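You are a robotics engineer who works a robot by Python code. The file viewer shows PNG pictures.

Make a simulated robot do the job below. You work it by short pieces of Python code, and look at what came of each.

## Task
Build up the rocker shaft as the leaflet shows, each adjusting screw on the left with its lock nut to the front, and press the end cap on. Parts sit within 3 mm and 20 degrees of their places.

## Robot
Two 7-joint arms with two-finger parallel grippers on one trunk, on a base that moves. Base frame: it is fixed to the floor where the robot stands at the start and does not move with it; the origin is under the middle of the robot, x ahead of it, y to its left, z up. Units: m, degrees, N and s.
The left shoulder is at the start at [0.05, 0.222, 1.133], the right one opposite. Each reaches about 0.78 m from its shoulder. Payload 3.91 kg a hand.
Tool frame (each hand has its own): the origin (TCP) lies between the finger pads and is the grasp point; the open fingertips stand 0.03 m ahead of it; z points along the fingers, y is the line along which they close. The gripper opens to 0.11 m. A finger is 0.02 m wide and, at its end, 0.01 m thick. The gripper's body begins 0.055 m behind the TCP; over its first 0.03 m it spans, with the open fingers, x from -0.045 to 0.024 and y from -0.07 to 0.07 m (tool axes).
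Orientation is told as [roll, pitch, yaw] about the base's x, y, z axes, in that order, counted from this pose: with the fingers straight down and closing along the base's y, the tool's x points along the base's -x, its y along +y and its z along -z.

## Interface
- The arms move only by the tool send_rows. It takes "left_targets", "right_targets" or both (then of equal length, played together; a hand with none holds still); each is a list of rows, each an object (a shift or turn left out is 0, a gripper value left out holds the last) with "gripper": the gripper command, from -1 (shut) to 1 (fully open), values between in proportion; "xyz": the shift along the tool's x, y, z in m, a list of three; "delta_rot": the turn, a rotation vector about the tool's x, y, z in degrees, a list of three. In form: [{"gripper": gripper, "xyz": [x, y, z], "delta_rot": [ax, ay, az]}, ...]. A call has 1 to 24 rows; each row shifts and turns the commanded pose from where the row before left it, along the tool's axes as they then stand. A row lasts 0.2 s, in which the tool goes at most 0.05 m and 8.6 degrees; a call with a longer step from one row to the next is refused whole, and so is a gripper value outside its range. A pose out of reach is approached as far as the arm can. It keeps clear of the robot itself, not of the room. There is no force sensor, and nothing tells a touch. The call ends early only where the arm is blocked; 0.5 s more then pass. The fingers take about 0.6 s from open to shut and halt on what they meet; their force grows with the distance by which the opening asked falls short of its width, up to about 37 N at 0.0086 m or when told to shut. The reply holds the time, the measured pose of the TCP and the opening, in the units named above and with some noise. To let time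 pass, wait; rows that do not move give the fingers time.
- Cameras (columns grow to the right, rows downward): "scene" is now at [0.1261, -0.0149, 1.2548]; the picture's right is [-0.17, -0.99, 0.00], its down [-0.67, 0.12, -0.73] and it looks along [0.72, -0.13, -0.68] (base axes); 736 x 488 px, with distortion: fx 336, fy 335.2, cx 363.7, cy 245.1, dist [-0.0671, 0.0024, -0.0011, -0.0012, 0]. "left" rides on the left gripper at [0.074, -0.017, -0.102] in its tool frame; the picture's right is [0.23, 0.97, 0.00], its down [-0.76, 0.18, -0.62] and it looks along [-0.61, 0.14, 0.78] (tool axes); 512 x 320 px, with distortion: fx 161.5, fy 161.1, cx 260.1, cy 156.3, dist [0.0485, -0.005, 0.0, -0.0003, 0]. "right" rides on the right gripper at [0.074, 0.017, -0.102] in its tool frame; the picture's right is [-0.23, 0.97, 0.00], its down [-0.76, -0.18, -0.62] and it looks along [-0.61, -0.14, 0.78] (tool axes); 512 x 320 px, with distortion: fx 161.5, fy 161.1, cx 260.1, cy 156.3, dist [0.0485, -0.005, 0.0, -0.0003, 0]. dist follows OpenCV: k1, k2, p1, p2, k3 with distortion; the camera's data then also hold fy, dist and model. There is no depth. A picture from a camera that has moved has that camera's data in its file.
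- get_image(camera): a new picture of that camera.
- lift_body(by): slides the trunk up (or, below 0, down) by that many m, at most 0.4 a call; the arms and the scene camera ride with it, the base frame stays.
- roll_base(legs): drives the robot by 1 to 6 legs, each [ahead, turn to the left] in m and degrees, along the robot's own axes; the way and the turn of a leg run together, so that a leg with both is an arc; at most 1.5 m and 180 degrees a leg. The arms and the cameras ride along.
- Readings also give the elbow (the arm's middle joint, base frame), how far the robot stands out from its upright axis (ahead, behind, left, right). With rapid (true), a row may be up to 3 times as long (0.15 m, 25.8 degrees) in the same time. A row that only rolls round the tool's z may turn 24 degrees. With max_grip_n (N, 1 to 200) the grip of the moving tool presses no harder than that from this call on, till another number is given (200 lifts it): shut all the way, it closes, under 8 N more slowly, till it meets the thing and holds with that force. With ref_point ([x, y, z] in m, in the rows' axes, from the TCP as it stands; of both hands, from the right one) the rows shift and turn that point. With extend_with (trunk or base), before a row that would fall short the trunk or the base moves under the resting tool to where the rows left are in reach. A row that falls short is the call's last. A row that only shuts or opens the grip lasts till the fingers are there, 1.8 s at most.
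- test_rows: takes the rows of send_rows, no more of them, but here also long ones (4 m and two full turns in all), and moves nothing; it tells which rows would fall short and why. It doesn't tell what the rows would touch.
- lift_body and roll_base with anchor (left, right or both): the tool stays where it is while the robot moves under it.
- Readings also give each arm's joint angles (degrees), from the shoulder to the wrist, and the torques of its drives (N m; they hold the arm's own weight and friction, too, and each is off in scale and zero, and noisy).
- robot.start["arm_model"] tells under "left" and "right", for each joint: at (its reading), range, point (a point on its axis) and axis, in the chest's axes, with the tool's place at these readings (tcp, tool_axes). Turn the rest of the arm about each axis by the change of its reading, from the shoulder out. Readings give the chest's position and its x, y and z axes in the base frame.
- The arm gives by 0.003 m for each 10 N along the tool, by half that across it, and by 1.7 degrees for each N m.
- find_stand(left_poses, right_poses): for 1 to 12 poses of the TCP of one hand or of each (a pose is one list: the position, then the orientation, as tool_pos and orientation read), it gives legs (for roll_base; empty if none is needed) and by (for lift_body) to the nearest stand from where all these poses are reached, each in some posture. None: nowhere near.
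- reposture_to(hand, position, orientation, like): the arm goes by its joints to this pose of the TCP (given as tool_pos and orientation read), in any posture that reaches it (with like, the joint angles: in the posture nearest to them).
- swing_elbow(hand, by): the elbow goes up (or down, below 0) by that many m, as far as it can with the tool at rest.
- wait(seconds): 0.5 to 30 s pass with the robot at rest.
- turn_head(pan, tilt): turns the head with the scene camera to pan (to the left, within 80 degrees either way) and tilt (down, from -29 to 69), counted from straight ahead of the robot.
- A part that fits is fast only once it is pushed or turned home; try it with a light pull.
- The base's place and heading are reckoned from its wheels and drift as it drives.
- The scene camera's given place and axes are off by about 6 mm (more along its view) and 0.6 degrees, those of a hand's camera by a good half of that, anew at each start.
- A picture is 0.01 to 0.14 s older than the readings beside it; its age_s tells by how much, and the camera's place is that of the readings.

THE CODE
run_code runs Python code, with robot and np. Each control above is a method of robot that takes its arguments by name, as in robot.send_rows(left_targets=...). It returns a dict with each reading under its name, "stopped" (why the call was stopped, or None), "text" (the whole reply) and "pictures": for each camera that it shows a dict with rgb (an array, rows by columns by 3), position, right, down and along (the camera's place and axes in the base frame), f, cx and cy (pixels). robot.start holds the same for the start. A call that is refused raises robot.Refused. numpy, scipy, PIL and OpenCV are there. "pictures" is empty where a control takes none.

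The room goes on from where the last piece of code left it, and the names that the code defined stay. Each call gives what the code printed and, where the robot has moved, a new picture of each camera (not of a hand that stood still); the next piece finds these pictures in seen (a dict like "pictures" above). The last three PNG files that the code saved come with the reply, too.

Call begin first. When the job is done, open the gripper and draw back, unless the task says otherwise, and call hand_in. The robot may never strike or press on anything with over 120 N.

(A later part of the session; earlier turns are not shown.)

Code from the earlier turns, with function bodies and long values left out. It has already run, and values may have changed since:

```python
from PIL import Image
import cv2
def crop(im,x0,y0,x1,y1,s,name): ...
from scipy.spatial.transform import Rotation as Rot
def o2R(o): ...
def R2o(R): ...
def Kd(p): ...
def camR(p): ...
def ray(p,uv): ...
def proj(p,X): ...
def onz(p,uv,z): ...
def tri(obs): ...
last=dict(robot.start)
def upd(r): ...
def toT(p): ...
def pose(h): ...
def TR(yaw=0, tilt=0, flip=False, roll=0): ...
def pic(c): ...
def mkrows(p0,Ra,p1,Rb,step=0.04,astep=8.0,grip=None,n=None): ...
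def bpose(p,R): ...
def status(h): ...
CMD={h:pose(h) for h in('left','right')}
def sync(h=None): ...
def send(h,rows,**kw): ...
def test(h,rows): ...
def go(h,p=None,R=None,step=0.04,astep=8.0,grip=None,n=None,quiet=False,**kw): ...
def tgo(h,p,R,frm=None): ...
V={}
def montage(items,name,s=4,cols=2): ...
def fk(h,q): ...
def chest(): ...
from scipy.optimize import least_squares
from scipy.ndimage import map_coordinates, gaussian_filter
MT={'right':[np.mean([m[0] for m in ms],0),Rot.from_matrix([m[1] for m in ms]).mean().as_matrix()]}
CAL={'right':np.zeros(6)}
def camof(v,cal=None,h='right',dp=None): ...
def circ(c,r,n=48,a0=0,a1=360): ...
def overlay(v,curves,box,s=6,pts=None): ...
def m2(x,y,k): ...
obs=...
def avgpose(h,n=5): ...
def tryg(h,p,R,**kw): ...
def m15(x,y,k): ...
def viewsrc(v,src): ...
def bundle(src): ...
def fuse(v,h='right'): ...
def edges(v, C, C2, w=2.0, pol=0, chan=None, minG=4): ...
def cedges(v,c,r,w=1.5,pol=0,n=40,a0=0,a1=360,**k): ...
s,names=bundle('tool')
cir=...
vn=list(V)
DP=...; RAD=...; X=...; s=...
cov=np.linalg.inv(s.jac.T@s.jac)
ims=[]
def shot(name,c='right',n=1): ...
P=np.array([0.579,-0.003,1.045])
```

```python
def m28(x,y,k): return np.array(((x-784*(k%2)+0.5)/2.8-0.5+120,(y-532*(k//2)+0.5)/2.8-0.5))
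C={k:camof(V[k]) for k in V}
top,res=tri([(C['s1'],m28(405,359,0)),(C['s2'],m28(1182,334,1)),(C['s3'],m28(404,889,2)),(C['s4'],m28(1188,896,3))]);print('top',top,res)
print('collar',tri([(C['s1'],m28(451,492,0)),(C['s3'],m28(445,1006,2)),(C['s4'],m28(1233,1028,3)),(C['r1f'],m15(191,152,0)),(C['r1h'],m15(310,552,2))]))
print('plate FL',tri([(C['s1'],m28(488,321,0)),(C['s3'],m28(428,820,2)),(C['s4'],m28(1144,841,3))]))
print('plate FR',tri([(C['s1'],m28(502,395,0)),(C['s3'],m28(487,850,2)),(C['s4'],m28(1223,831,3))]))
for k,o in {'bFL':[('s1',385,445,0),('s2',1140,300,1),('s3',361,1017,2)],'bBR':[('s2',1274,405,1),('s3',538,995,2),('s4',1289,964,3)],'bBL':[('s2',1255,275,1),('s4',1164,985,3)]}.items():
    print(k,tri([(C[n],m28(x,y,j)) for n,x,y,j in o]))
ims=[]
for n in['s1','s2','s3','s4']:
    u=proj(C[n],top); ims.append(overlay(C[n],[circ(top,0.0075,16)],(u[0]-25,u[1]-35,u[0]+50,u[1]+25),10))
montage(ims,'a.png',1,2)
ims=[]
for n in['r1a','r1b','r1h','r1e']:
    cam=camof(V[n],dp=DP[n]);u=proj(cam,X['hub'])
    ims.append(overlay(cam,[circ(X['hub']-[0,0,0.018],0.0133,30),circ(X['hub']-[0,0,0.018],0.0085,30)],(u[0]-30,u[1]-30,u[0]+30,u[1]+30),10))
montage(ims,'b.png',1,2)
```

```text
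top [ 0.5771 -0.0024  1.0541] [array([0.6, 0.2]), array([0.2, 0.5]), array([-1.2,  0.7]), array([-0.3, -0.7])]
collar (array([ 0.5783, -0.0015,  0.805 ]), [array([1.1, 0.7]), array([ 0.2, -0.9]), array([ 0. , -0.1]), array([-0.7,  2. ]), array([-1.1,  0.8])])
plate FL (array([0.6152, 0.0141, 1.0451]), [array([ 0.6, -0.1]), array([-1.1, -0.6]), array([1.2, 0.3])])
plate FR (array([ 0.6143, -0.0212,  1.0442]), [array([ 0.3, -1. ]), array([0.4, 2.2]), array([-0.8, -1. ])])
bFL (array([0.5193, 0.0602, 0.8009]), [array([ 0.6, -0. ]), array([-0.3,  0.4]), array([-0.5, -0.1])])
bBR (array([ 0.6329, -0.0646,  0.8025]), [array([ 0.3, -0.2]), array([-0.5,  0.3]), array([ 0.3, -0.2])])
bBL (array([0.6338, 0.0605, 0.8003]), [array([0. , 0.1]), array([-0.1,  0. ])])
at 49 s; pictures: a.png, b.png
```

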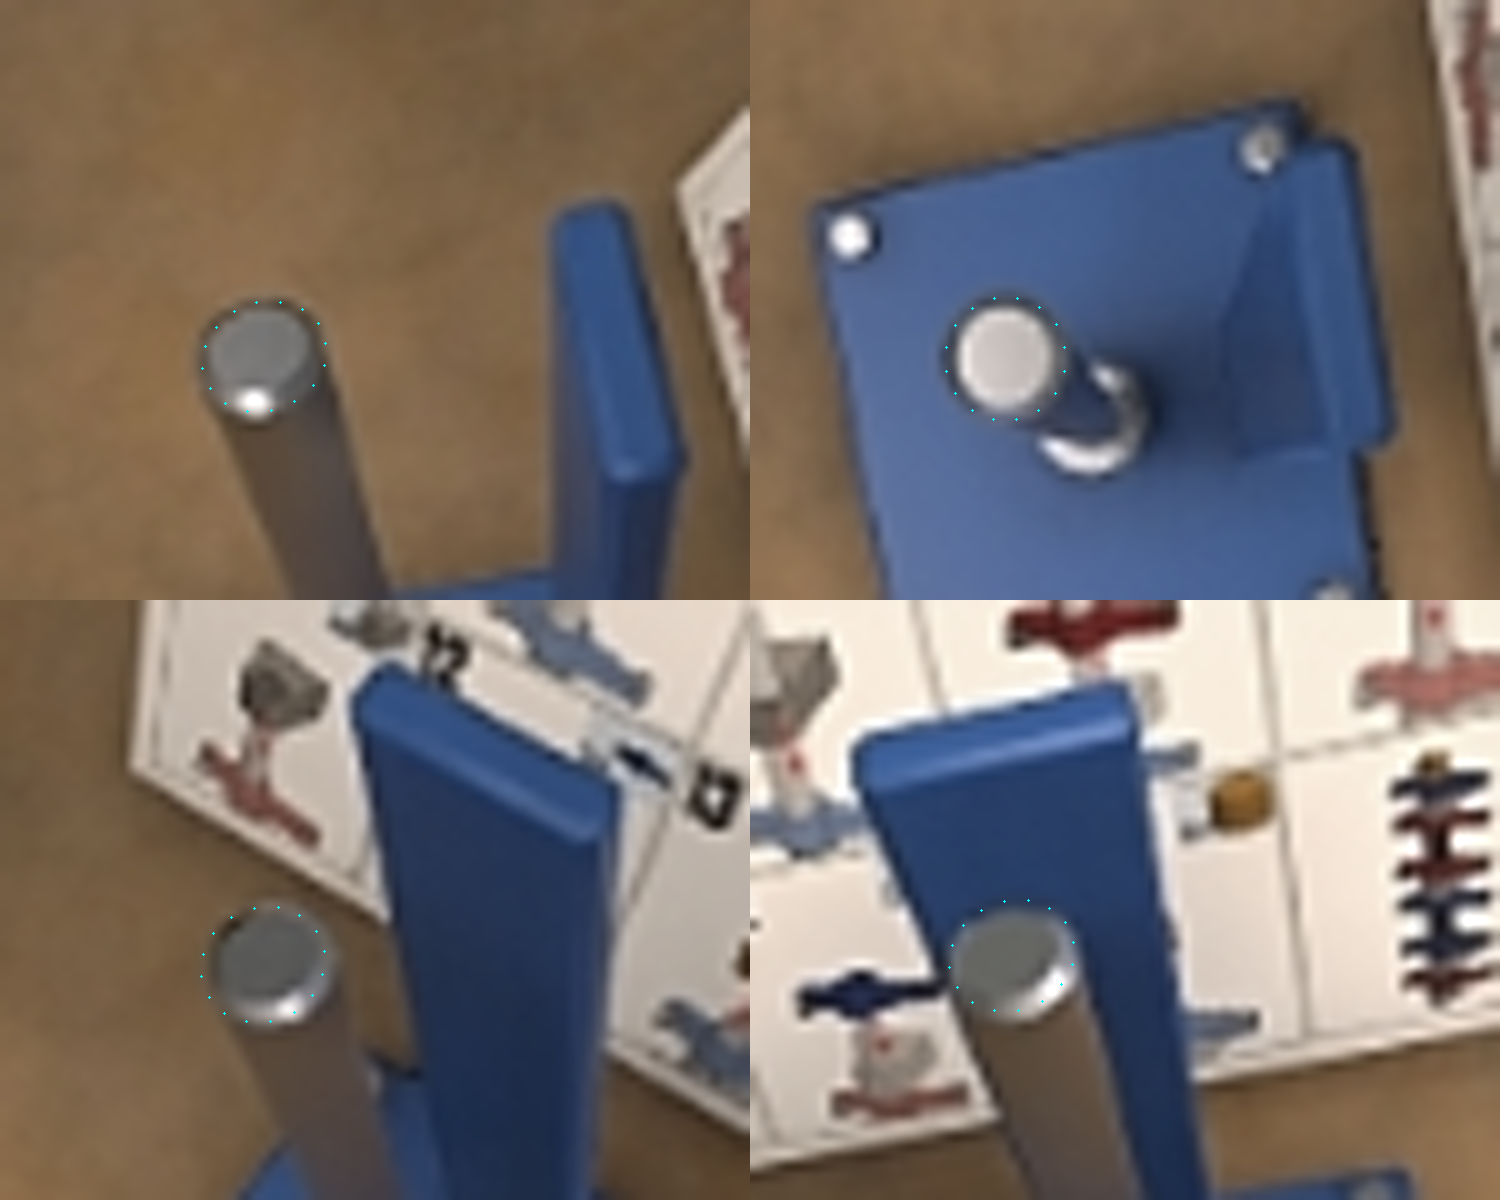

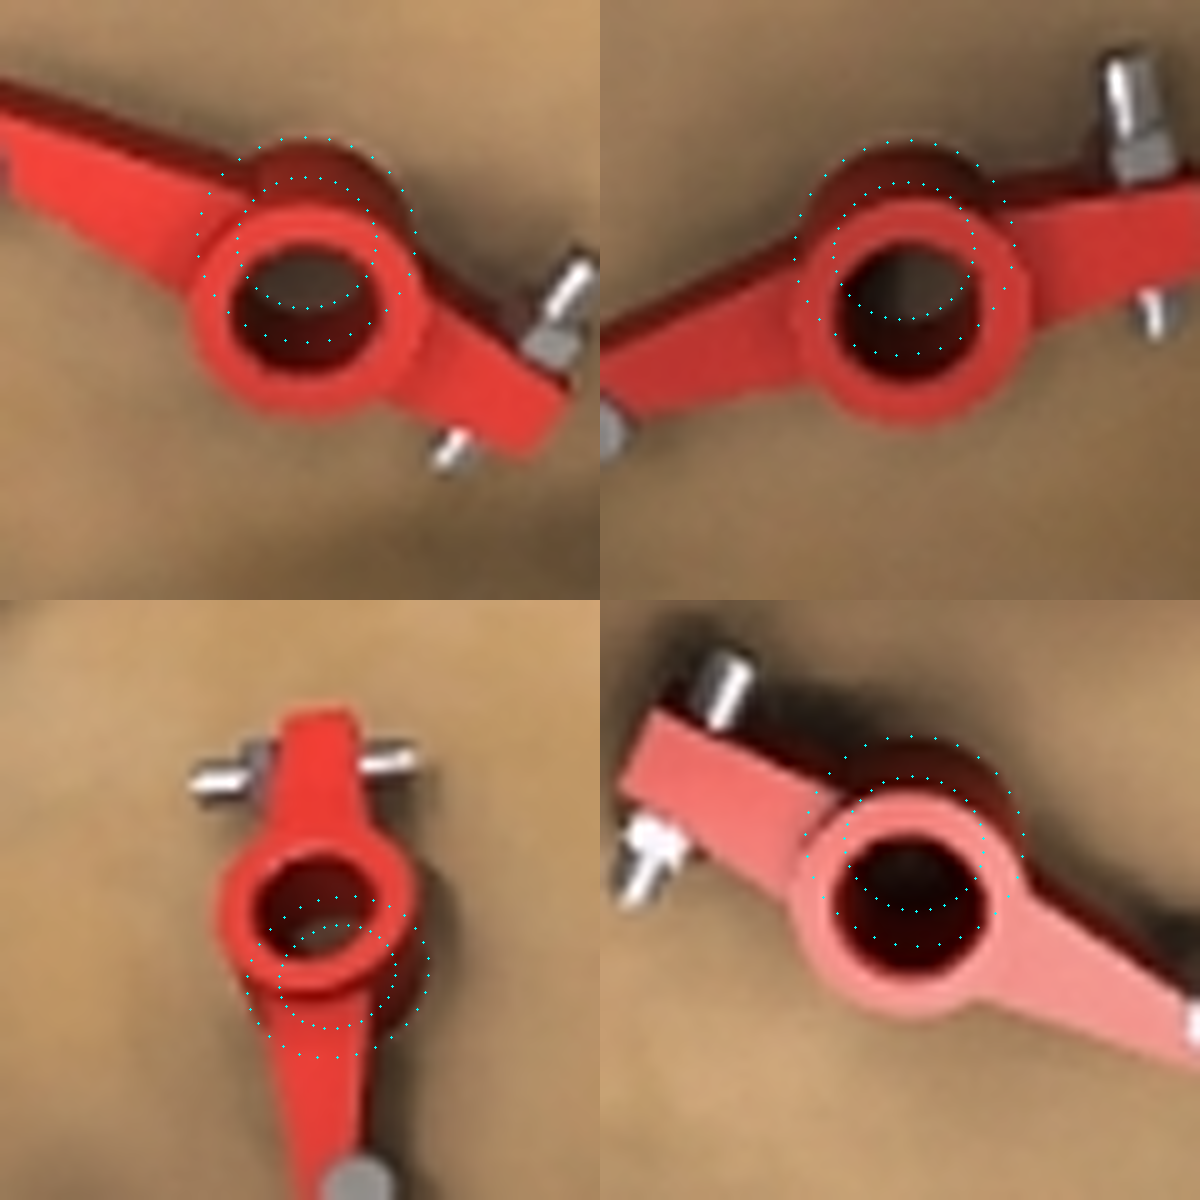

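```python
obs['top']={'s1':m28(405,359,0),'s2':m28(1182,334,1),'s3':m28(404,889,2),'s4':m28(1188,896,3)}
obs['boltFL'].update({'s1':m28(385,445,0),'s2':m28(1140,300,1),'s3':m28(361,1017,2)})
obs['boltBR'].update({'s2':m28(1274,405,1),'s3':m28(538,995,2),'s4':m28(1289,964,3)})
obs['boltFR'].update({'s2':m28(1163,424,1)})
obs['red2'].update({'s4':(389,126.5)})
obs['ped'].update({})
X['top']=top.copy(); cir['top']=('top',0.0062,0); RAD['top']=0.0062
for n in V: DP.setdefault(n,np.zeros(6))
def runba(iters=3,sp=0.0005,sr=0.002):
    global X,RAD,DP
    names=list(obs); vn=sorted({n for o in obs.values() for n in o}); ck=list(cir)
    for it in range(iters):
        E=[]
        for k,(pt,_,pol) in cir.items():
            for n in obs[pt]:
                v=V[n]; cam=camof(v,dp=DP[n])
                c=X[pt]
                if it==0 and n[0]=='s': c=onz(cam,obs[pt][n],c[2])
                e,nn,ok,G=cedges(cam,c,RAD[k],1.0,pol); v['spl']=cam['spl']
                E.append((k,pt,n,e,nn,ok))
        def unpack(x):
            cal=x[:6];Xs={k:x[6+3*i:9+3*i] for i,k in enumerate(names)};o=6+3*len(names)
            rad={k:x[o+i] for i,k in enumerate(ck)};o+=len(ck)
            return cal,Xs,rad,{n:x[o+6*i:o+6*i+6] for i,n in enumerate(vn)}
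        def f(x):
            cal,Xs,rad,dp=unpack(x); cams={n:camof(V[n],cal,dp=dp[n]) for n in vn}
            res=[(np.sum((proj(cams[n],circ(Xs[pt],rad[k],40))-e)*nn,1)[ok])/0.6 for k,pt,n,e,nn,ok in E]
            res+=[(proj(cams[n],Xs[k])-u)/0.5 for k in names if k.startswith('bolt') for n,u in obs[k].items()]
            res+=[np.r_[dp[n][:3]/sp,dp[n][3:]/sr] for n in vn]+[cal[:3]/0.004,cal[3:]/0.006]
            return np.concatenate(res)
        x0=np.r_[CAL['right'],np.concatenate([X[k] for k in names]),[RAD[k] for k in ck],np.concatenate([DP[n] for n in vn])]
        s=least_squares(f,x0,x_scale=0.001,loss='soft_l1',max_nfev=12)
        CAL['right'],X,RAD,dp=unpack(s.x); DP.update(dp)
    print(CAL['right'][:3]*1000,np.degrees(CAL['right'][3:]));print(X,RAD)
    cov=np.linalg.inv(s.jac.T@s.jac);print(np.sqrt(np.diag(cov))[:6+3*len(names)]*1000)
    for n in vn: print(n,DP[n][:3]*1000,np.degrees(DP[n][3:]),[ (k,np.round(proj(camof(V[n],dp=DP[n]),X[k])-obs[k][n],1).tolist()) for k in names if k.startswith('bolt') and n in obs[k]])
runba()
ims=[]
for n in['s1','s2','s3','s4']:
    cam=camof(V[n],dp=DP[n]);t=X['top']
    u=proj(cam,t); ims.append(overlay(cam,[circ(t,RAD['top'],16)]+[circ(t-[0,0,d],0.008,24) for d in(0.002,0.05,0.15,0.24)],(u[0]-25,u[1]-15,u[0]+50,u[1]+60),9))
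montage(ims,'a.png',1,2)
```

```text
[ 5.5082 -0.5598 -2.6903] [ 0.0524  0.161  -0.4001]
{'hub': array([ 0.5546, -0.1757,  0.7973]), 'roll': array([ 0.5311, -0.2094,  0.7942]), 'ped': array([ 0.5383, -0.2871,  0.7993]), 'boltFR': array([ 0.5199, -0.0658,  0.7946]), 'red2': array([ 0.6706, -0.2965,  0.7975]), 'boltBR': array([ 0.6357, -0.0659,  0.7933]), 'boltFL': array([0.519 , 0.0619, 0.7921]), 'top': array([ 0.5772, -0.0023,  1.0547])} {'hubi': np.float64(0.008599345593118332), 'hubo': np.float64(0.013325460133436254), 'roll': np.float64(0.004409336784816316), 'ped': np.float64(0.008626751941202488), 'red2': np.float64(0.008240079864285557), 'top': np.float64(0.006010486568552567)}
[0.4825 0.3997 1.0333 2.3256 1.6982 2.3969 0.2717 0.2551 0.599  0.2928
 0.2859 0.6021 0.3841 0.4913 0.63   0.486  0.6938 0.9218 0.7262 0.5999
 0.9573 0.6552 0.782  1.2629 0.8285 1.3094 1.6243 0.4399 0.3925 0.8973]
r1a [ 0.2762  0.3259 -0.0179] [-0.0461 -0.0523  0.011 ] [('boltFR', [-0.6, -0.2])]
r1b [-0.1839 -0.0493  0.5054] [-0.0027 -0.0051 -0.0212] []
r1c [-0.1623 -0.0411 -0.616 ] [ 0.033  -0.0038 -0.0097] []
r1d [-0.687  -0.0144  0.1391] [-0.0347  0.0235  0.0185] [('boltFR', [0.1, -0.1])]
r1e [ 0.2683 -0.2478 -0.425 ] [-0.0172 -0.0347 -0.0541] [('boltFR', [-0.3, -0.0]), ('boltBR', [0.1, -0.4])]
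r1f [ 0.1587 -0.0014  0.9174] [0.0149 0.0147 0.0506] [('boltFR', [-0.0, -0.2]), ('boltBR', [0.8, 0.3]), ('boltFL', [-0.4, 0.5])]
r1g [-0.0829  0.0891  0.0462] [ 0.0199  0.0125 -0.0071] [('boltFR', [-0.5, 0.0])]
r1h [-0.2986  0.1592 -0.1167] [0.0389 0.0027 0.0386] [('boltFR', [-0.5, -0.1]), ('boltBR', [-1.5, -0.3]), ('boltFL', [0.5, -0.2])]
r1i [ 0.2631 -0.4001  0.4043] [-0.024  -0.1488  0.0344] [('boltFR', [-1.8, 0.1]), ('boltBR', [-2.5, -0.8]), ('boltFL', [0.1, 0.7])]
r1j [-0.0068  0.1931 -0.5558] [ 0.0215 -0.0084 -0.041 ] [('boltFR', [0.9, 0.1])]
s1 [ 0.5429 -0.2601 -0.0533] [-0.0268 -0.0412 -0.019 ] [('boltFL', [0.4, 0.2])]
s2 [ 0.1444 -0.0038  0.0436] [-0.0067 -0.048   0.015 ] [('boltFR', [0.3, 0.0]), ('boltBR', [0.4, -0.1]), ('boltFL', [-0.1, 0.1])]
s3 [-1.3303  0.5438 -0.0929] [0.0178 0.0243 0.013 ] [('boltBR', [0.2, 0.2]), ('boltFL', [-0.1, -0.3])]
s4 [ 0.1872 -0.2001  0.0273] [ 0.0169  0.0097 -0.0182] [('boltBR', [-0.0, 0.0])]
at 49 s; pictures: a.png
```

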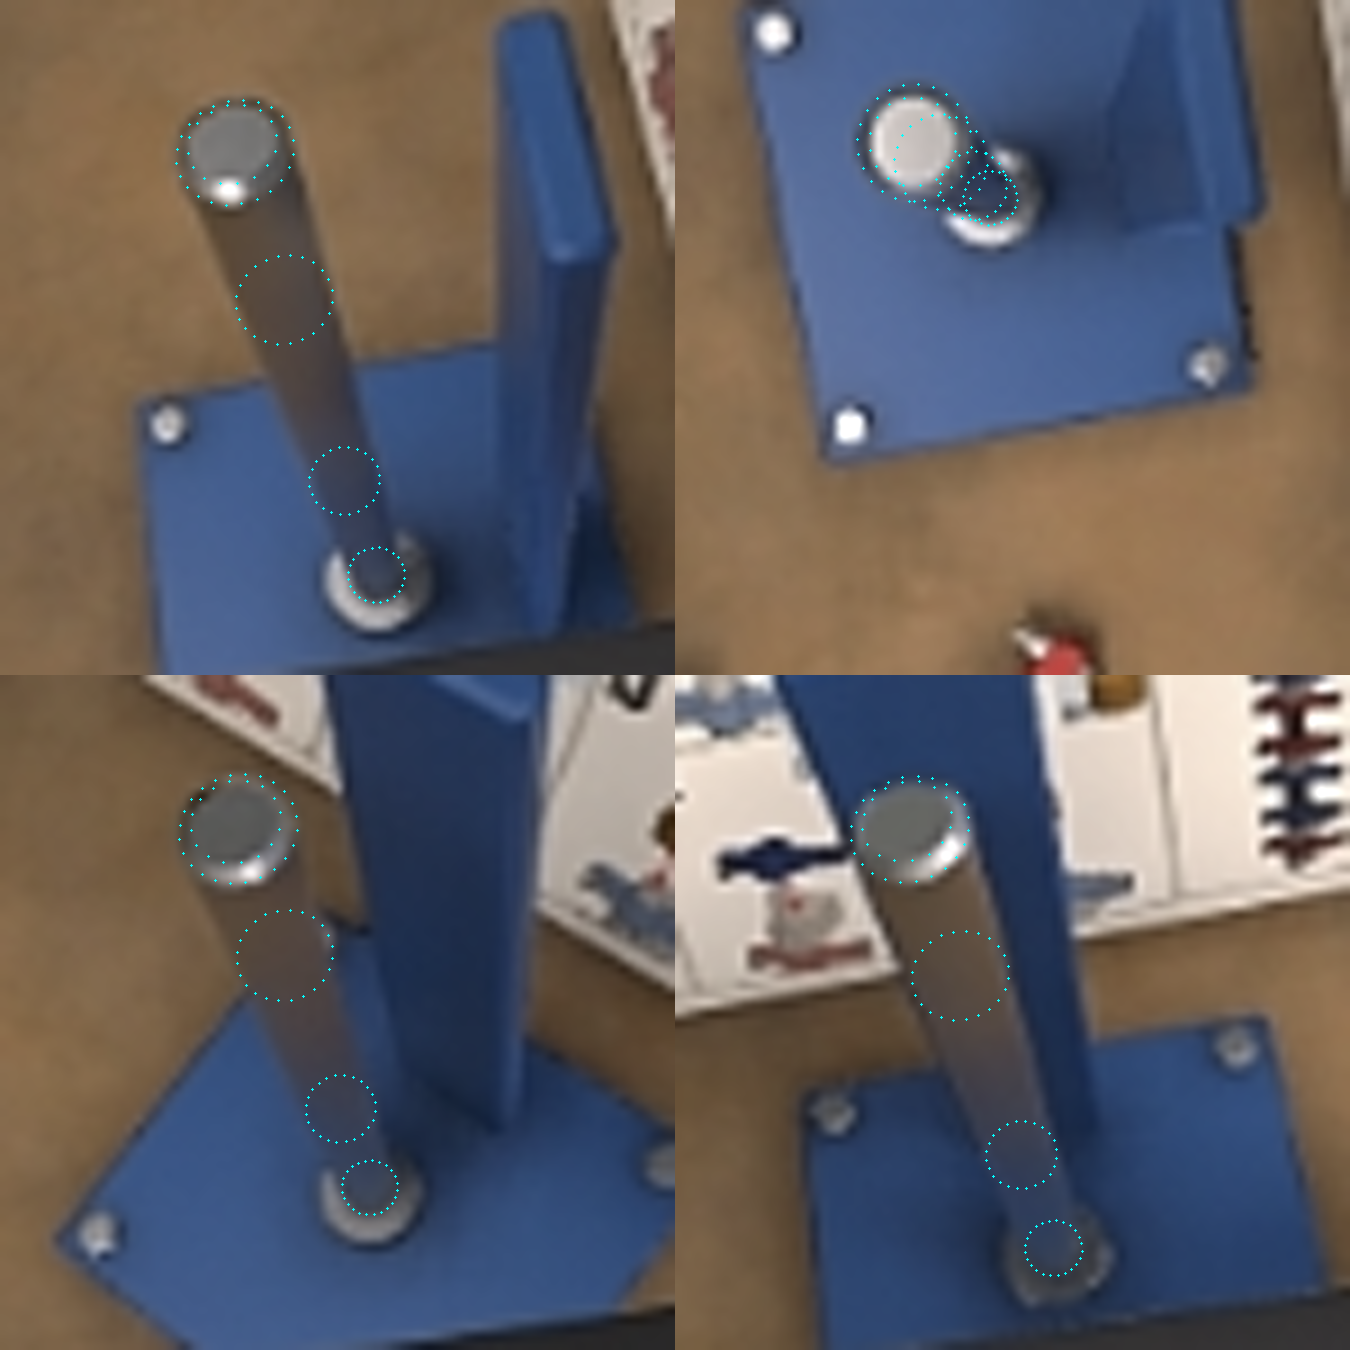

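```python
def gv(w): return float(np.clip(2*w/0.11-1,-1,1))
TILT=52
tryg('right',[0.47,-0.06,1.12],TR(45,TILT,True))
tryg('right',[0.42,-0.02,1.05],TR(90,TILT,True),grip=gv(0.04))
cam=shot('g1'); status('right')
sc=pic('scene'); p,R=V['g1']['tool']
def seg(a,b,n=12): return np.linspace(np.array(a,float),np.array(b,float),n)
def fingerpts(w):
    out=[]
    for sy in(1,-1):
        for y in (w/2,w/2+0.01):
            out+=[seg([0.01,sy*y,-0.03],[0.01,sy*y,0.03]),seg([-0.01,sy*y,-0.03],[-0.01,sy*y,0.03]),seg([-0.01,sy*y,0.03],[0.01,sy*y,0.03],5)]
    return np.concatenate(out)
F=fingerpts(last['right_opening'])@R.T+p
B=np.concatenate([seg([x,y,-0.055],[x,y,-0.085],5) for x in(-0.045,0.024) for y in(-0.07,0.07)]+[seg([-0.045,y,-0.055],[0.024,y,-0.055]) for y in(-0.07,0.07)])@R.T+p
u=proj(sc,p)
Image.fromarray(overlay(sc,[F,B,cam['position']],(u[0]-70,u[1]-190,u[0]+230,u[1]+70),4)).save('a.png')
Image.fromarray(overlay(cam,[F],(190,90,330,210),8)).save('b.png')
```

```text
right at [ 0.4711 -0.0603  1.121 ] err mm [ 1.1 -0.3  1. ] deg [ 0.01 -0.27 -0.04] open 0.1101
right at [ 0.4193 -0.0193  1.0514] err mm [-0.7  0.7  1.4] deg [ 0.1   0.06 -0.02] open 0.0399
g1 off mm [-1.   0.7  1.1] deg [ 0.09  0.1  -0.08]
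right p [ 0.4193 -0.0194  1.0514] z [ 0.001   0.7891 -0.6143] y [ 1.     -0.0021 -0.0011] open 0.0399 J [99.2, 45.0, -94.7, 108.6, -53.2, 44.9, -39.3] el [ 0.2742 -0.4206  1.1656]
at 52 s; pictures: scene, right, a.png, b.png
```

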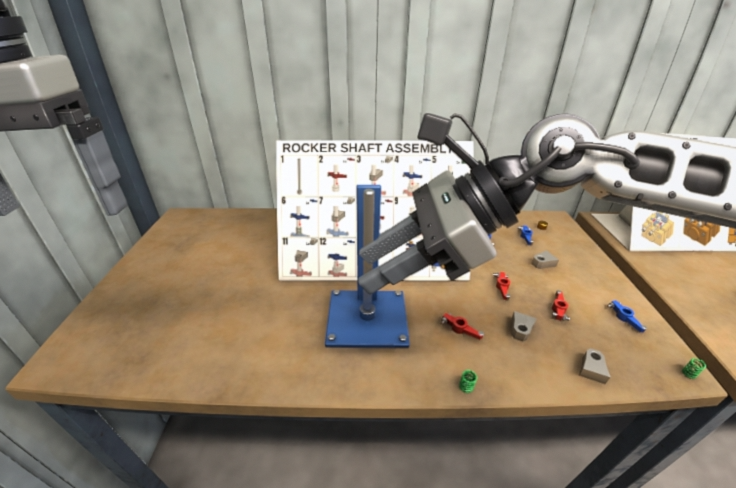

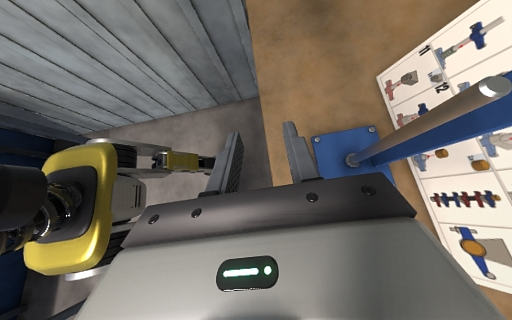

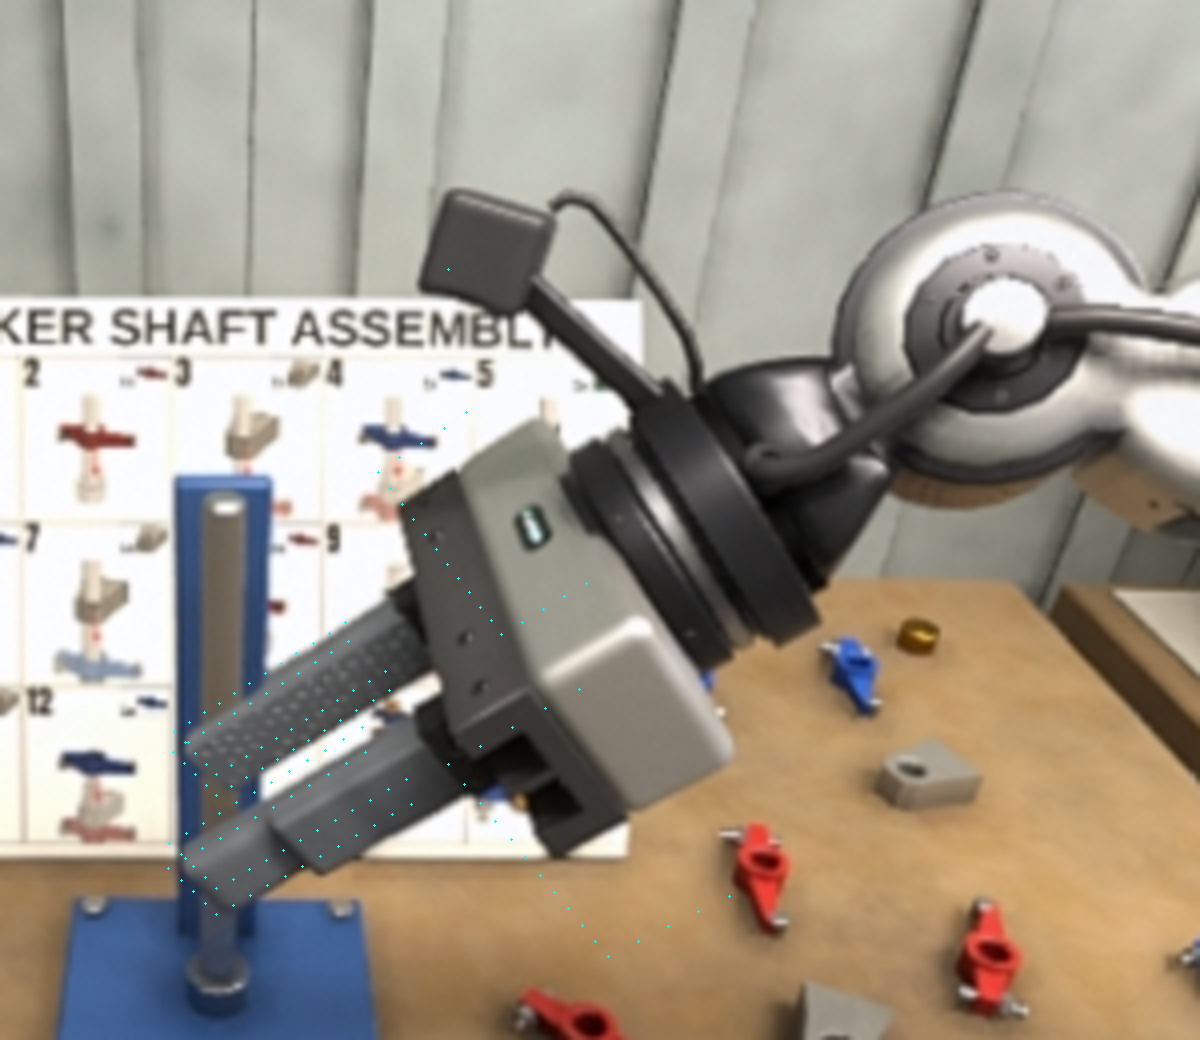

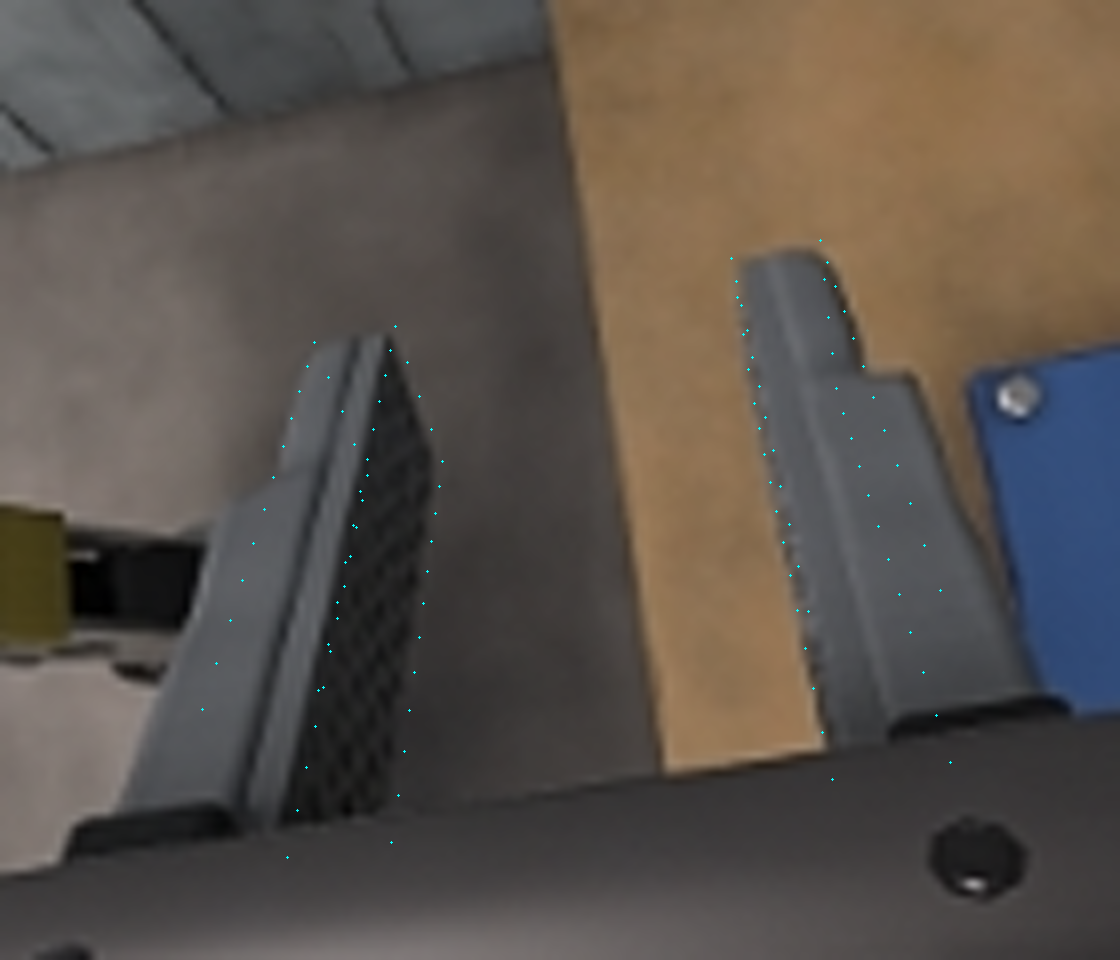

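```python
def ortho(cam,c,z,half=0.05,res=0.0002,head=0,grid=0.01,marks=[]):
    # picture up = direction head (0: away from robot); left = +90
    n=int(2*half/res); g=(np.arange(n)+0.5)*res-half
    f=np.array([np.cos(np.radians(head)),np.sin(np.radians(head))]); l=np.array([-f[1],f[0]])
    uu,vv=np.meshgrid(g,g)
    P=np.array(c[:2])+(-vv)[...,None]*f+(-uu)[...,None]*l
    uv=proj(cam,np.c_[P.reshape(-1,2),np.full(n*n,z)]).reshape(n,n,2).astype(np.float32)
    im=cv2.remap(cam['rgb'],uv[...,0],uv[...,1],cv2.INTER_CUBIC)
    if grid:
        k=int(half/grid)
        for i in range(-k,k+1):
            for j in range(-k,k+1):
                cv2.circle(im,(int(round(n/2+i*grid/res)),int(round(n/2+j*grid/res))),2 if i==0 or j==0 else 1,(0,255,255),-1)
    for M in marks:
        for q in np.atleast_2d(M):
            d=q[:2]-np.array(c[:2]); cv2.circle(im,(int(round(n/2-d@l/res)),int(round(n/2-d@f/res))),1,(255,255,0),-1)
    return im
C={k:camof(V[k],dp=DP.get(k)) for k in V}
montage([ortho(C[k],X['hub'],0.794,head=51) for k in['r1g','r1d','r1a']]+[ortho(C[k],X['ped'],0.7993,head=-15) for k in['r1e','r1i','r1j']],'a.png',1,3)
```

```text
at 52 s; pictures: a.png
```

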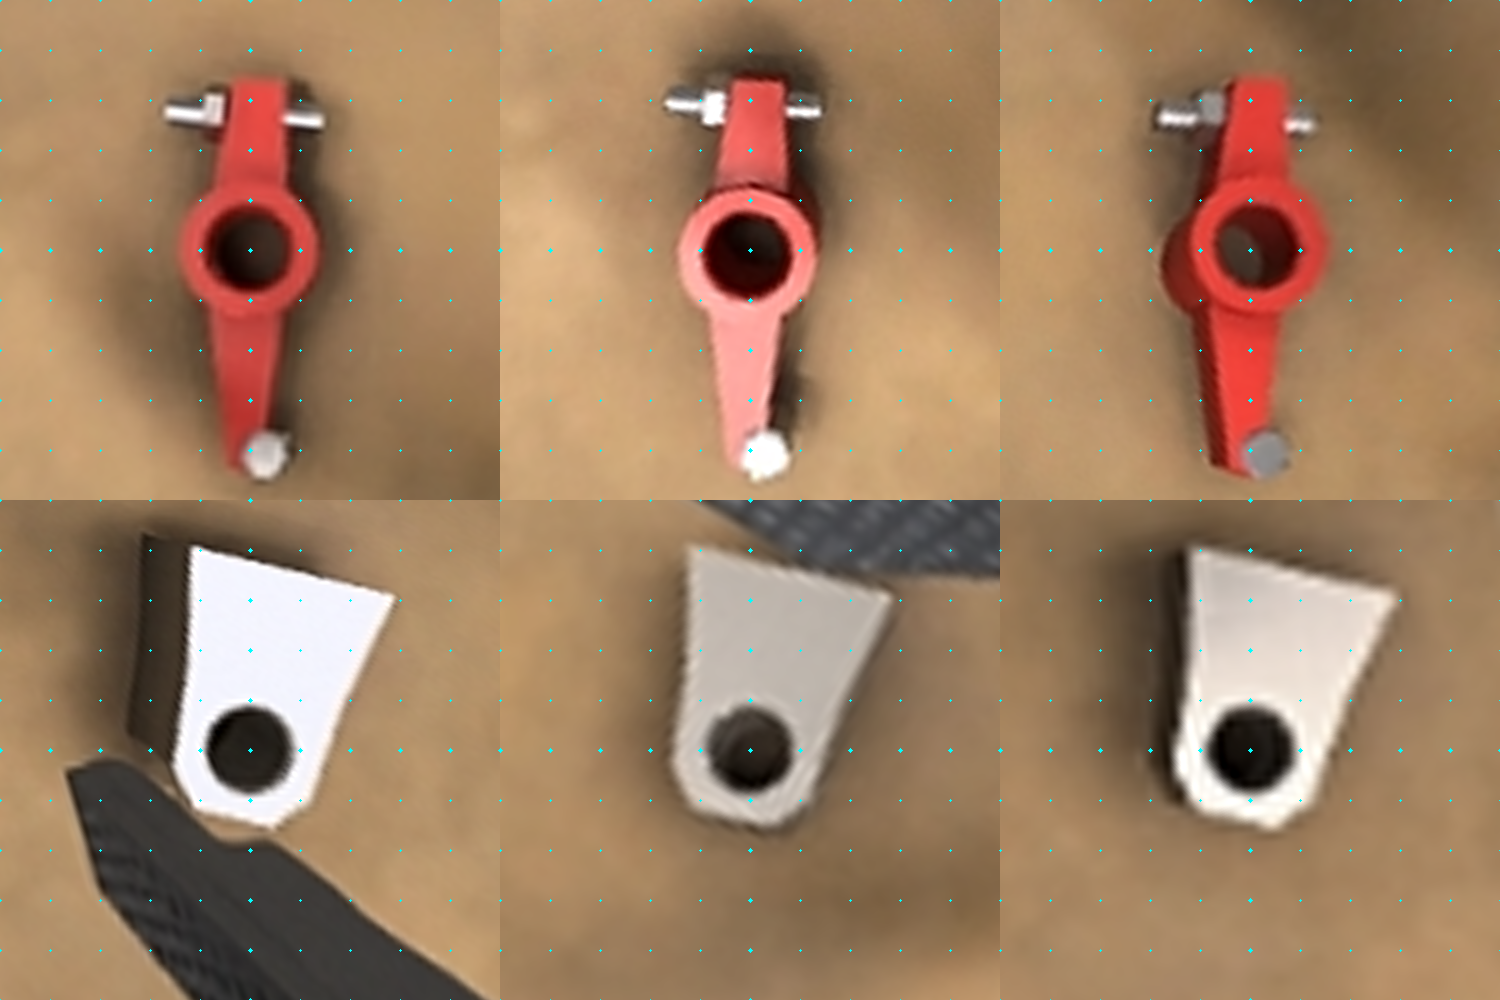

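```python
ZT=0.7793; ZG=0.8085; FWD=0.016
def hv(h): return np.array([np.cos(np.radians(h)),np.sin(np.radians(h)),0.])
def gpose(c,h,dz=0,tilt=None,fwd=FWD,zg=None):
    p=np.array([c[0],c[1],(ZG if zg is None else zg)+dz])-fwd*hv(h); return p,TR(h,TILT if tilt is None else tilt,True)
def fitc(cam,c0,rings,it=4,fitz=False,w0=3.0,verbose=False):
    # rings: list of (r, polarity, a0, a1); fits the centre on the plane z=c0[2]
    c=np.array(c0,float)
    for i in range(it):
        E=[(r,a0,a1)+cedges(cam,c,r,w0 if i==0 else (1.5 if i==1 else 1.0),pol,40,a0,a1)[:3] for r,pol,a0,a1 in rings]
        def f(x):
            cc=np.r_[x[:2],c[2]]
            return np.concatenate([np.sum((proj(cam,circ(cc,r*x[2],40,a0,a1))-e)*n,1)[ok] for r,a0,a1,e,n,ok in E]+[[(x[2]-1)/0.03]])
        s=least_squares(f,np.r_[c[:2],1],x_scale=[0.001,0.001,0.05],loss='soft_l1',f_scale=0.3); c[:2]=s.x[:2]
    if verbose: print('fit',c,'scale %.3f rms %.2f n %d'%(s.x[2],np.sqrt(np.mean(s.fun**2)),len(s.fun)))
    return c
BORE=[(0.0086,1,0,360)]
h=48.5; c=X['hub'].copy()
tryg('right',*gpose(c,h,0.12),grip=gv(0.045))
tryg('right',*gpose(c,h,0.025))
cam=shot('t'); c=fitc(cam,c,BORE,verbose=True); status('right')
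u=proj(cam,c)
montage([overlay(cam,[circ(c,0.0086,24)],(u[0]-50,u[1]-45,u[0]+50,u[1]+55),5),ortho(cam,c,0.794,head=h)],'a.png',1)
```

```text
right at [ 0.5448 -0.1875  0.9281] err mm [ 0.8  0.2 -0.4] deg [ 0.23 -0.04  0.16] open 0.045
right at [ 0.543  -0.1885  0.8352] err mm [-1.  -0.9  1.7] deg [ 0.19 -0.09  0.08] open 0.045
t off mm [-1.7 -1.8  1.9] deg [0.16 0.1  0.1 ]
fit [ 0.5548 -0.1757  0.7973] scale 0.997 rms 0.30 n 41
right p [ 0.543  -0.1884  0.8354] z [ 0.5206  0.5916 -0.6157] y [ 0.7496 -0.6619 -0.0021] open 0.045 J [76.3, 53.9, -106.2, 90.4, -67.9, 13.1, -35.8] el [ 0.2369 -0.4531  1.0844]
at 56 s; pictures: scene, right, a.png
```

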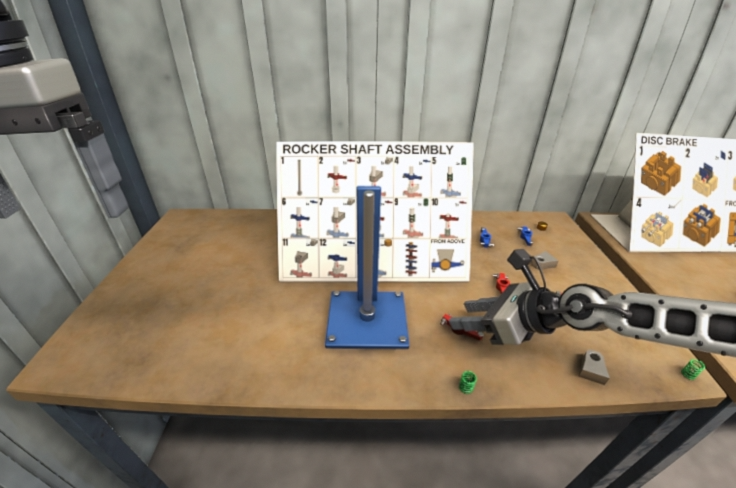

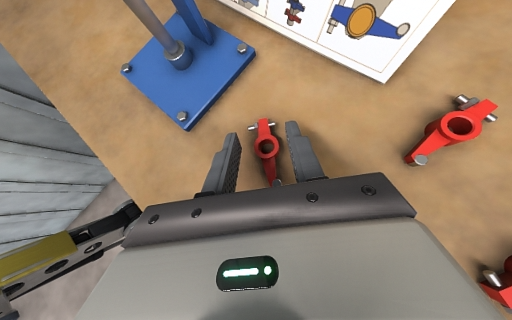

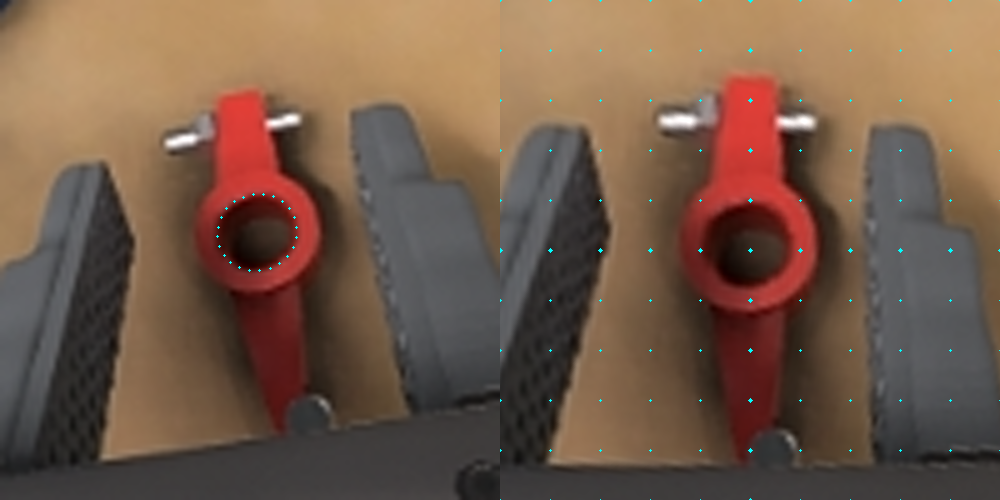

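```python
OFF=np.zeros(3)
def meas(name='t'):
    global OFF
    cam=shot(name); OFF=V[name]['tool'][0]-CMD['right'][0]; return cam
def goc(p,R=None,**kw): return go('right',np.array(p)-OFF,R,quiet=True,**kw)
def grip(w,h='right',**kw):
    r=send(h,[{'gripper':-1 if w<=0 else gv(w)}],**kw); print('opening',last[h+'_opening']); return r
OFF=V['t']['tool'][0]-CMD['right'][0]
p,R=gpose(c,h)
goc(p+[0,0,0.004],R,step=0.01); cam=meas(); print(V['t']['tool'][0]-p); c=fitc(cam,c,BORE,verbose=True)
goc(p,R,step=0.004); cam=meas('pre'); print(V['pre']['tool'][0]-p); c=fitc(cam,c,BORE,verbose=True)
grip(0,max_grip_n=25)
cam2=meas('held'); c2=fitc(cam2,c,BORE,verbose=True)
u=proj(cam,c)
montage([overlay(k,[circ(c2,0.0086,24)],(u[0]-50,u[1]-55,u[0]+50,u[1]+45),6) for k in(cam,cam2)],'a.png',1)
```

```text
t off mm [-2.1 -0.6 -0.2] deg [0.21 0.09 0.06]
[-0.0004  0.0012  0.0019]
fit [ 0.5538 -0.1751  0.7973] scale 0.998 rms 0.31 n 41
pre off mm [-1.3 -0.9 -0.1] deg [0.17 0.05 0.16]
[ 0.0008 -0.0003  0.0001]
fit [ 0.5542 -0.1757  0.7973] scale 0.990 rms 0.28 n 41
opening 0.0265
held off mm [-1.3 -0.9  0.1] deg [0.17 0.04 0.16]
fit [ 0.5554 -0.1766  0.7973] scale 0.982 rms 0.29 n 39
at 60 s; pictures: scene, right, a.png
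```

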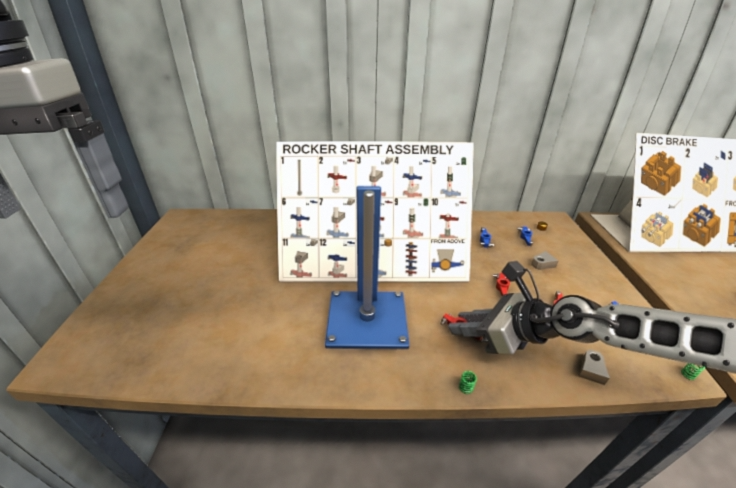

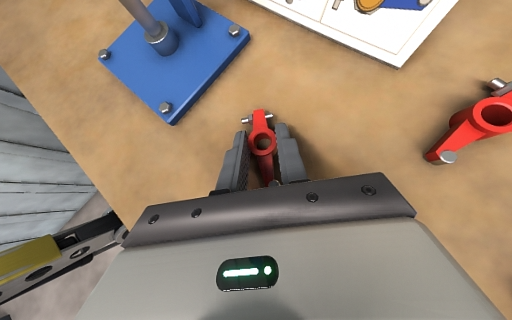

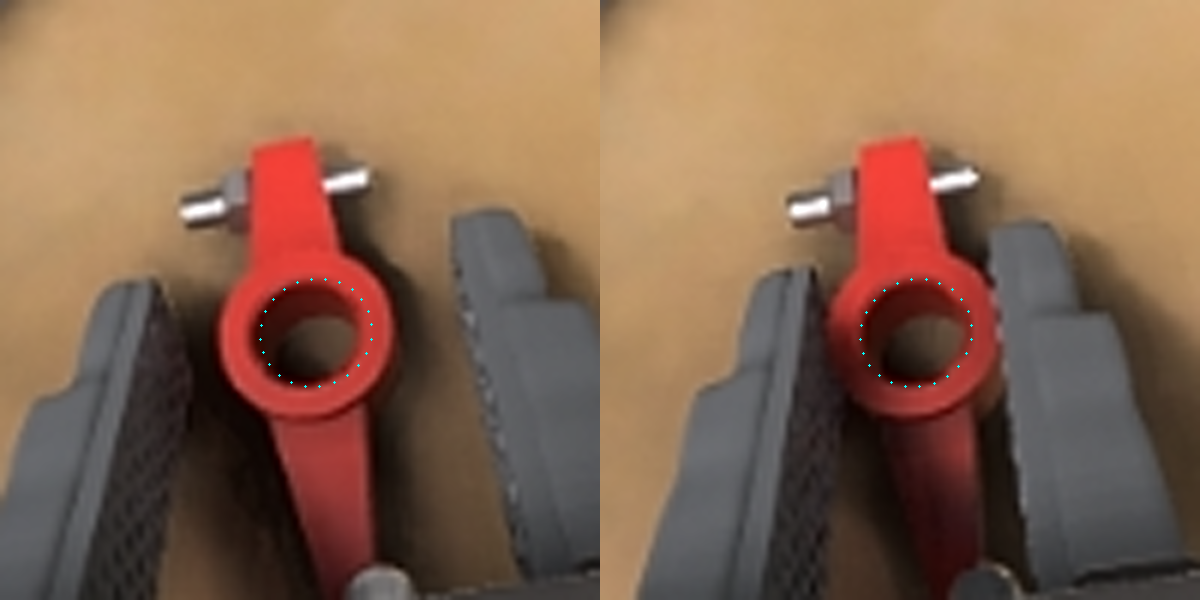

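```python
pt,Rt=V['held']['tool']; HOLE=Rt.T@(c2-pt); print('hole in tool',HOLE)
def inhand(cam,rings=BORE,v=True):
    global HOLE
    pt,Rt=cam['tool']; c=pt+Rt@HOLE; c2=fitc(cam,c,rings,w0=2,verbose=v); new=Rt.T@(c2-pt); print('in-hand shift mm',np.round((new-HOLE)*1000,2)); HOLE=new; return c2
goc(p+[0,0,0.02],R,step=0.01); goc(p+[0,0,0.28],R)
TOP=X['top'].copy(); HH=0.018
def ipose(zbottom,h,d=(0,0),tilt=None,xy=None):
    R=TR(h,TILT if tilt is None else tilt,True); xy=TOP[:2] if xy is None else xy
    return np.array([xy[0]+d[0],xy[1]+d[1],zbottom+HH])-R@HOLE,R
pp,RR=ipose(TOP[2]+0.012,90,(0,-0.055)); tryg('right',pp-OFF,RR,quiet=True)
cam=meas(); ch=inhand(cam); t=fitc(cam,TOP,[(0.006,0,0,360)],w0=2,verbose=True); status('right')
u=proj(cam,ch)
Image.fromarray(overlay(cam,[circ(ch,0.0086,24),circ(TOP,0.006,16)],(u[0]-60,u[1]-80,u[0]+60,u[1]+45),7)).save('a.png')
```

```text
hole in tool [0.0004 0.0003 0.0193]
t off mm [-0.2  1.3  2.1] deg [-0.14  0.06  0.12]
fit [ 0.5771 -0.0554  1.0866] scale 1.024 rms 0.33 n 25
in-hand shift mm [-0.18 -1.14 -0.23]
fit [ 0.5769 -0.0023  1.0547] scale 0.990 rms 0.16 n 29
right p [ 0.5786 -0.0707  1.098 ] z [-0.0031  0.7859 -0.6184] y [ 1.      0.0031 -0.0011] open 0.0264 J [98.2, 27.6, -88.6, 56.4, -41.0, 73.2, -64.4] el [ 0.3197 -0.3412  1.1717]
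at 65 s; pictures: scene, right, a.png
```

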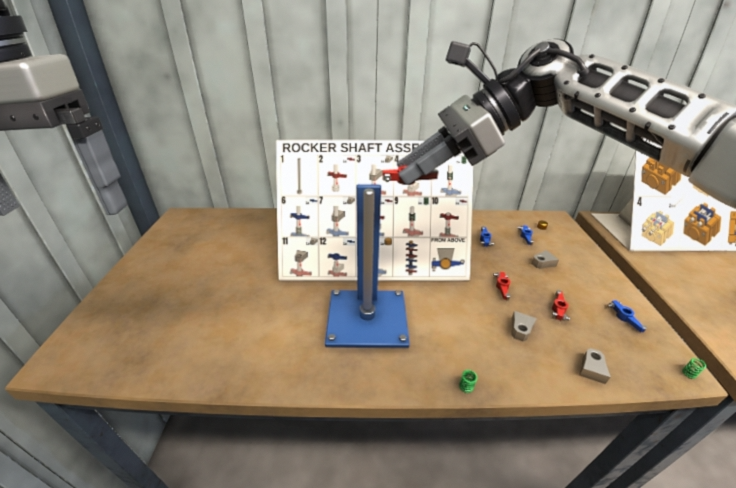

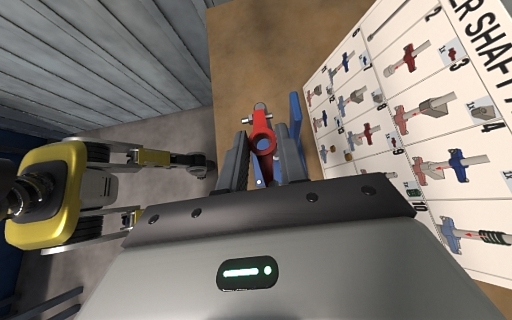

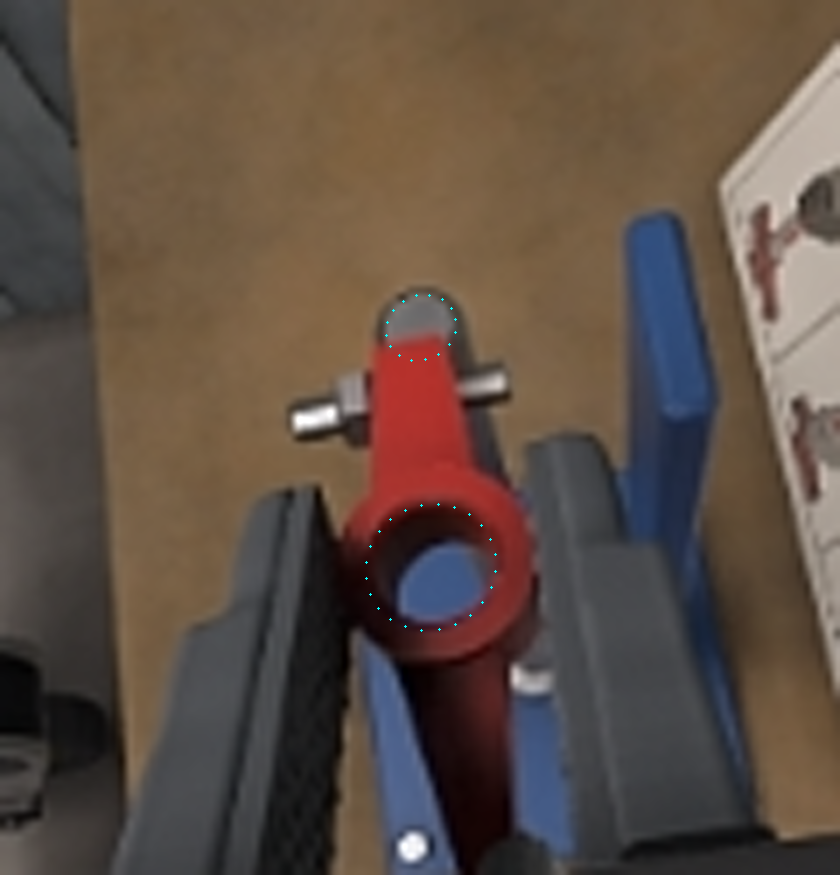

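```python
HOLE=V['held']['tool'][1].T@(c2-V['held']['tool'][0])
CH=None
def fitc(cam,c0,rings,it=4,w0=3.0,verbose=False,chan=None):
    c=np.array(c0,float)
    for i in range(it):
        E=[(r,a0,a1)+cedges(cam,c,r,w0 if i==0 else (1.5 if i==1 else 1.0),pol,40,a0,a1,chan=chan)[:3] for r,pol,a0,a1 in rings]
        def f(x):
            cc=np.r_[x[:2],c[2]]
            return np.concatenate([np.sum((proj(cam,circ(cc,r*x[2],40,a0,a1))-e)*n,1)[ok] for r,a0,a1,e,n,ok in E]+[[(x[2]-1)/0.03]])
        s=least_squares(f,np.r_[c[:2],1],x_scale=[0.001,0.001,0.05],loss='soft_l1',f_scale=0.3); c[:2]=s.x[:2]
    if verbose: print('fit',c,'scale %.3f rms %.2f n %d'%(s.x[2],np.sqrt(np.mean(s.fun**2)),len(s.fun)))
    return c
def inhand(cam,rings=BORE,keep=False,chan=None):
    global HOLE
    pt,Rt=cam['tool']; c=pt+Rt@HOLE; c2=fitc(cam,c,rings,w0=1.5,verbose=False,chan=chan); new=Rt.T@(c2-pt)
    print('hole',c,'rel. shaft mm',np.round((c-TOP)*1000,1),'seen shift mm',np.round((c2-c)*1000,1))
    if keep: HOLE=new
    return c
def view(cam,name='a.png',extra=[]):
    pt,Rt=cam['tool']; c=pt+Rt@HOLE; u=proj(cam,c)
    a=overlay(cam,[circ(c,0.0086,24),circ(TOP,0.006,16)]+extra,(u[0]-55,u[1]-55,u[0]+55,u[1]+45),6)
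    sc=pic('scene'); u=proj(sc,c)
    b=overlay(sc,[],(u[0]-55,u[1]-50,u[0]+55,u[1]+50),6)
    montage([a,b],name,1)
    return a
RED=[1,0,0];BLUE=[0,0,1]
inhand(cam,chan=RED)
goc(*ipose(TOP[2]+0.008,90),step=0.02); cam=meas(); inhand(cam,chan=RED)
goc(*ipose(TOP[2]+0.003,90),step=0.005); cam=meas(); inhand(cam,chan=RED); view(cam)
print(last['right_joint torques'])
```

```text
hole [ 0.5783 -0.0551  1.0866] rel. shaft mm [  1.  -52.8  31.9] seen shift mm [-1.  -0.2  0. ]
t off mm [-2.   1.2  2.4] deg [-0.18  0.03  0.05]
hole [ 0.5754 -0.0025  1.081 ] rel. shaft mm [-1.8 -0.2 26.3] seen shift mm [-1.1  0.1  0. ]
t off mm [-0.1 -0.1  1.2] deg [-0.18  0.06  0.13]
hole [ 0.5791 -0.0037  1.0744] rel. shaft mm [ 1.9 -1.4 19.7] seen shift mm [-0.7  0.1  0. ]
[16.78, -0.4, 5.74, -0.17, 0.67, -0.39, 0.03]
at 68 s; pictures: scene, right, a.png
```

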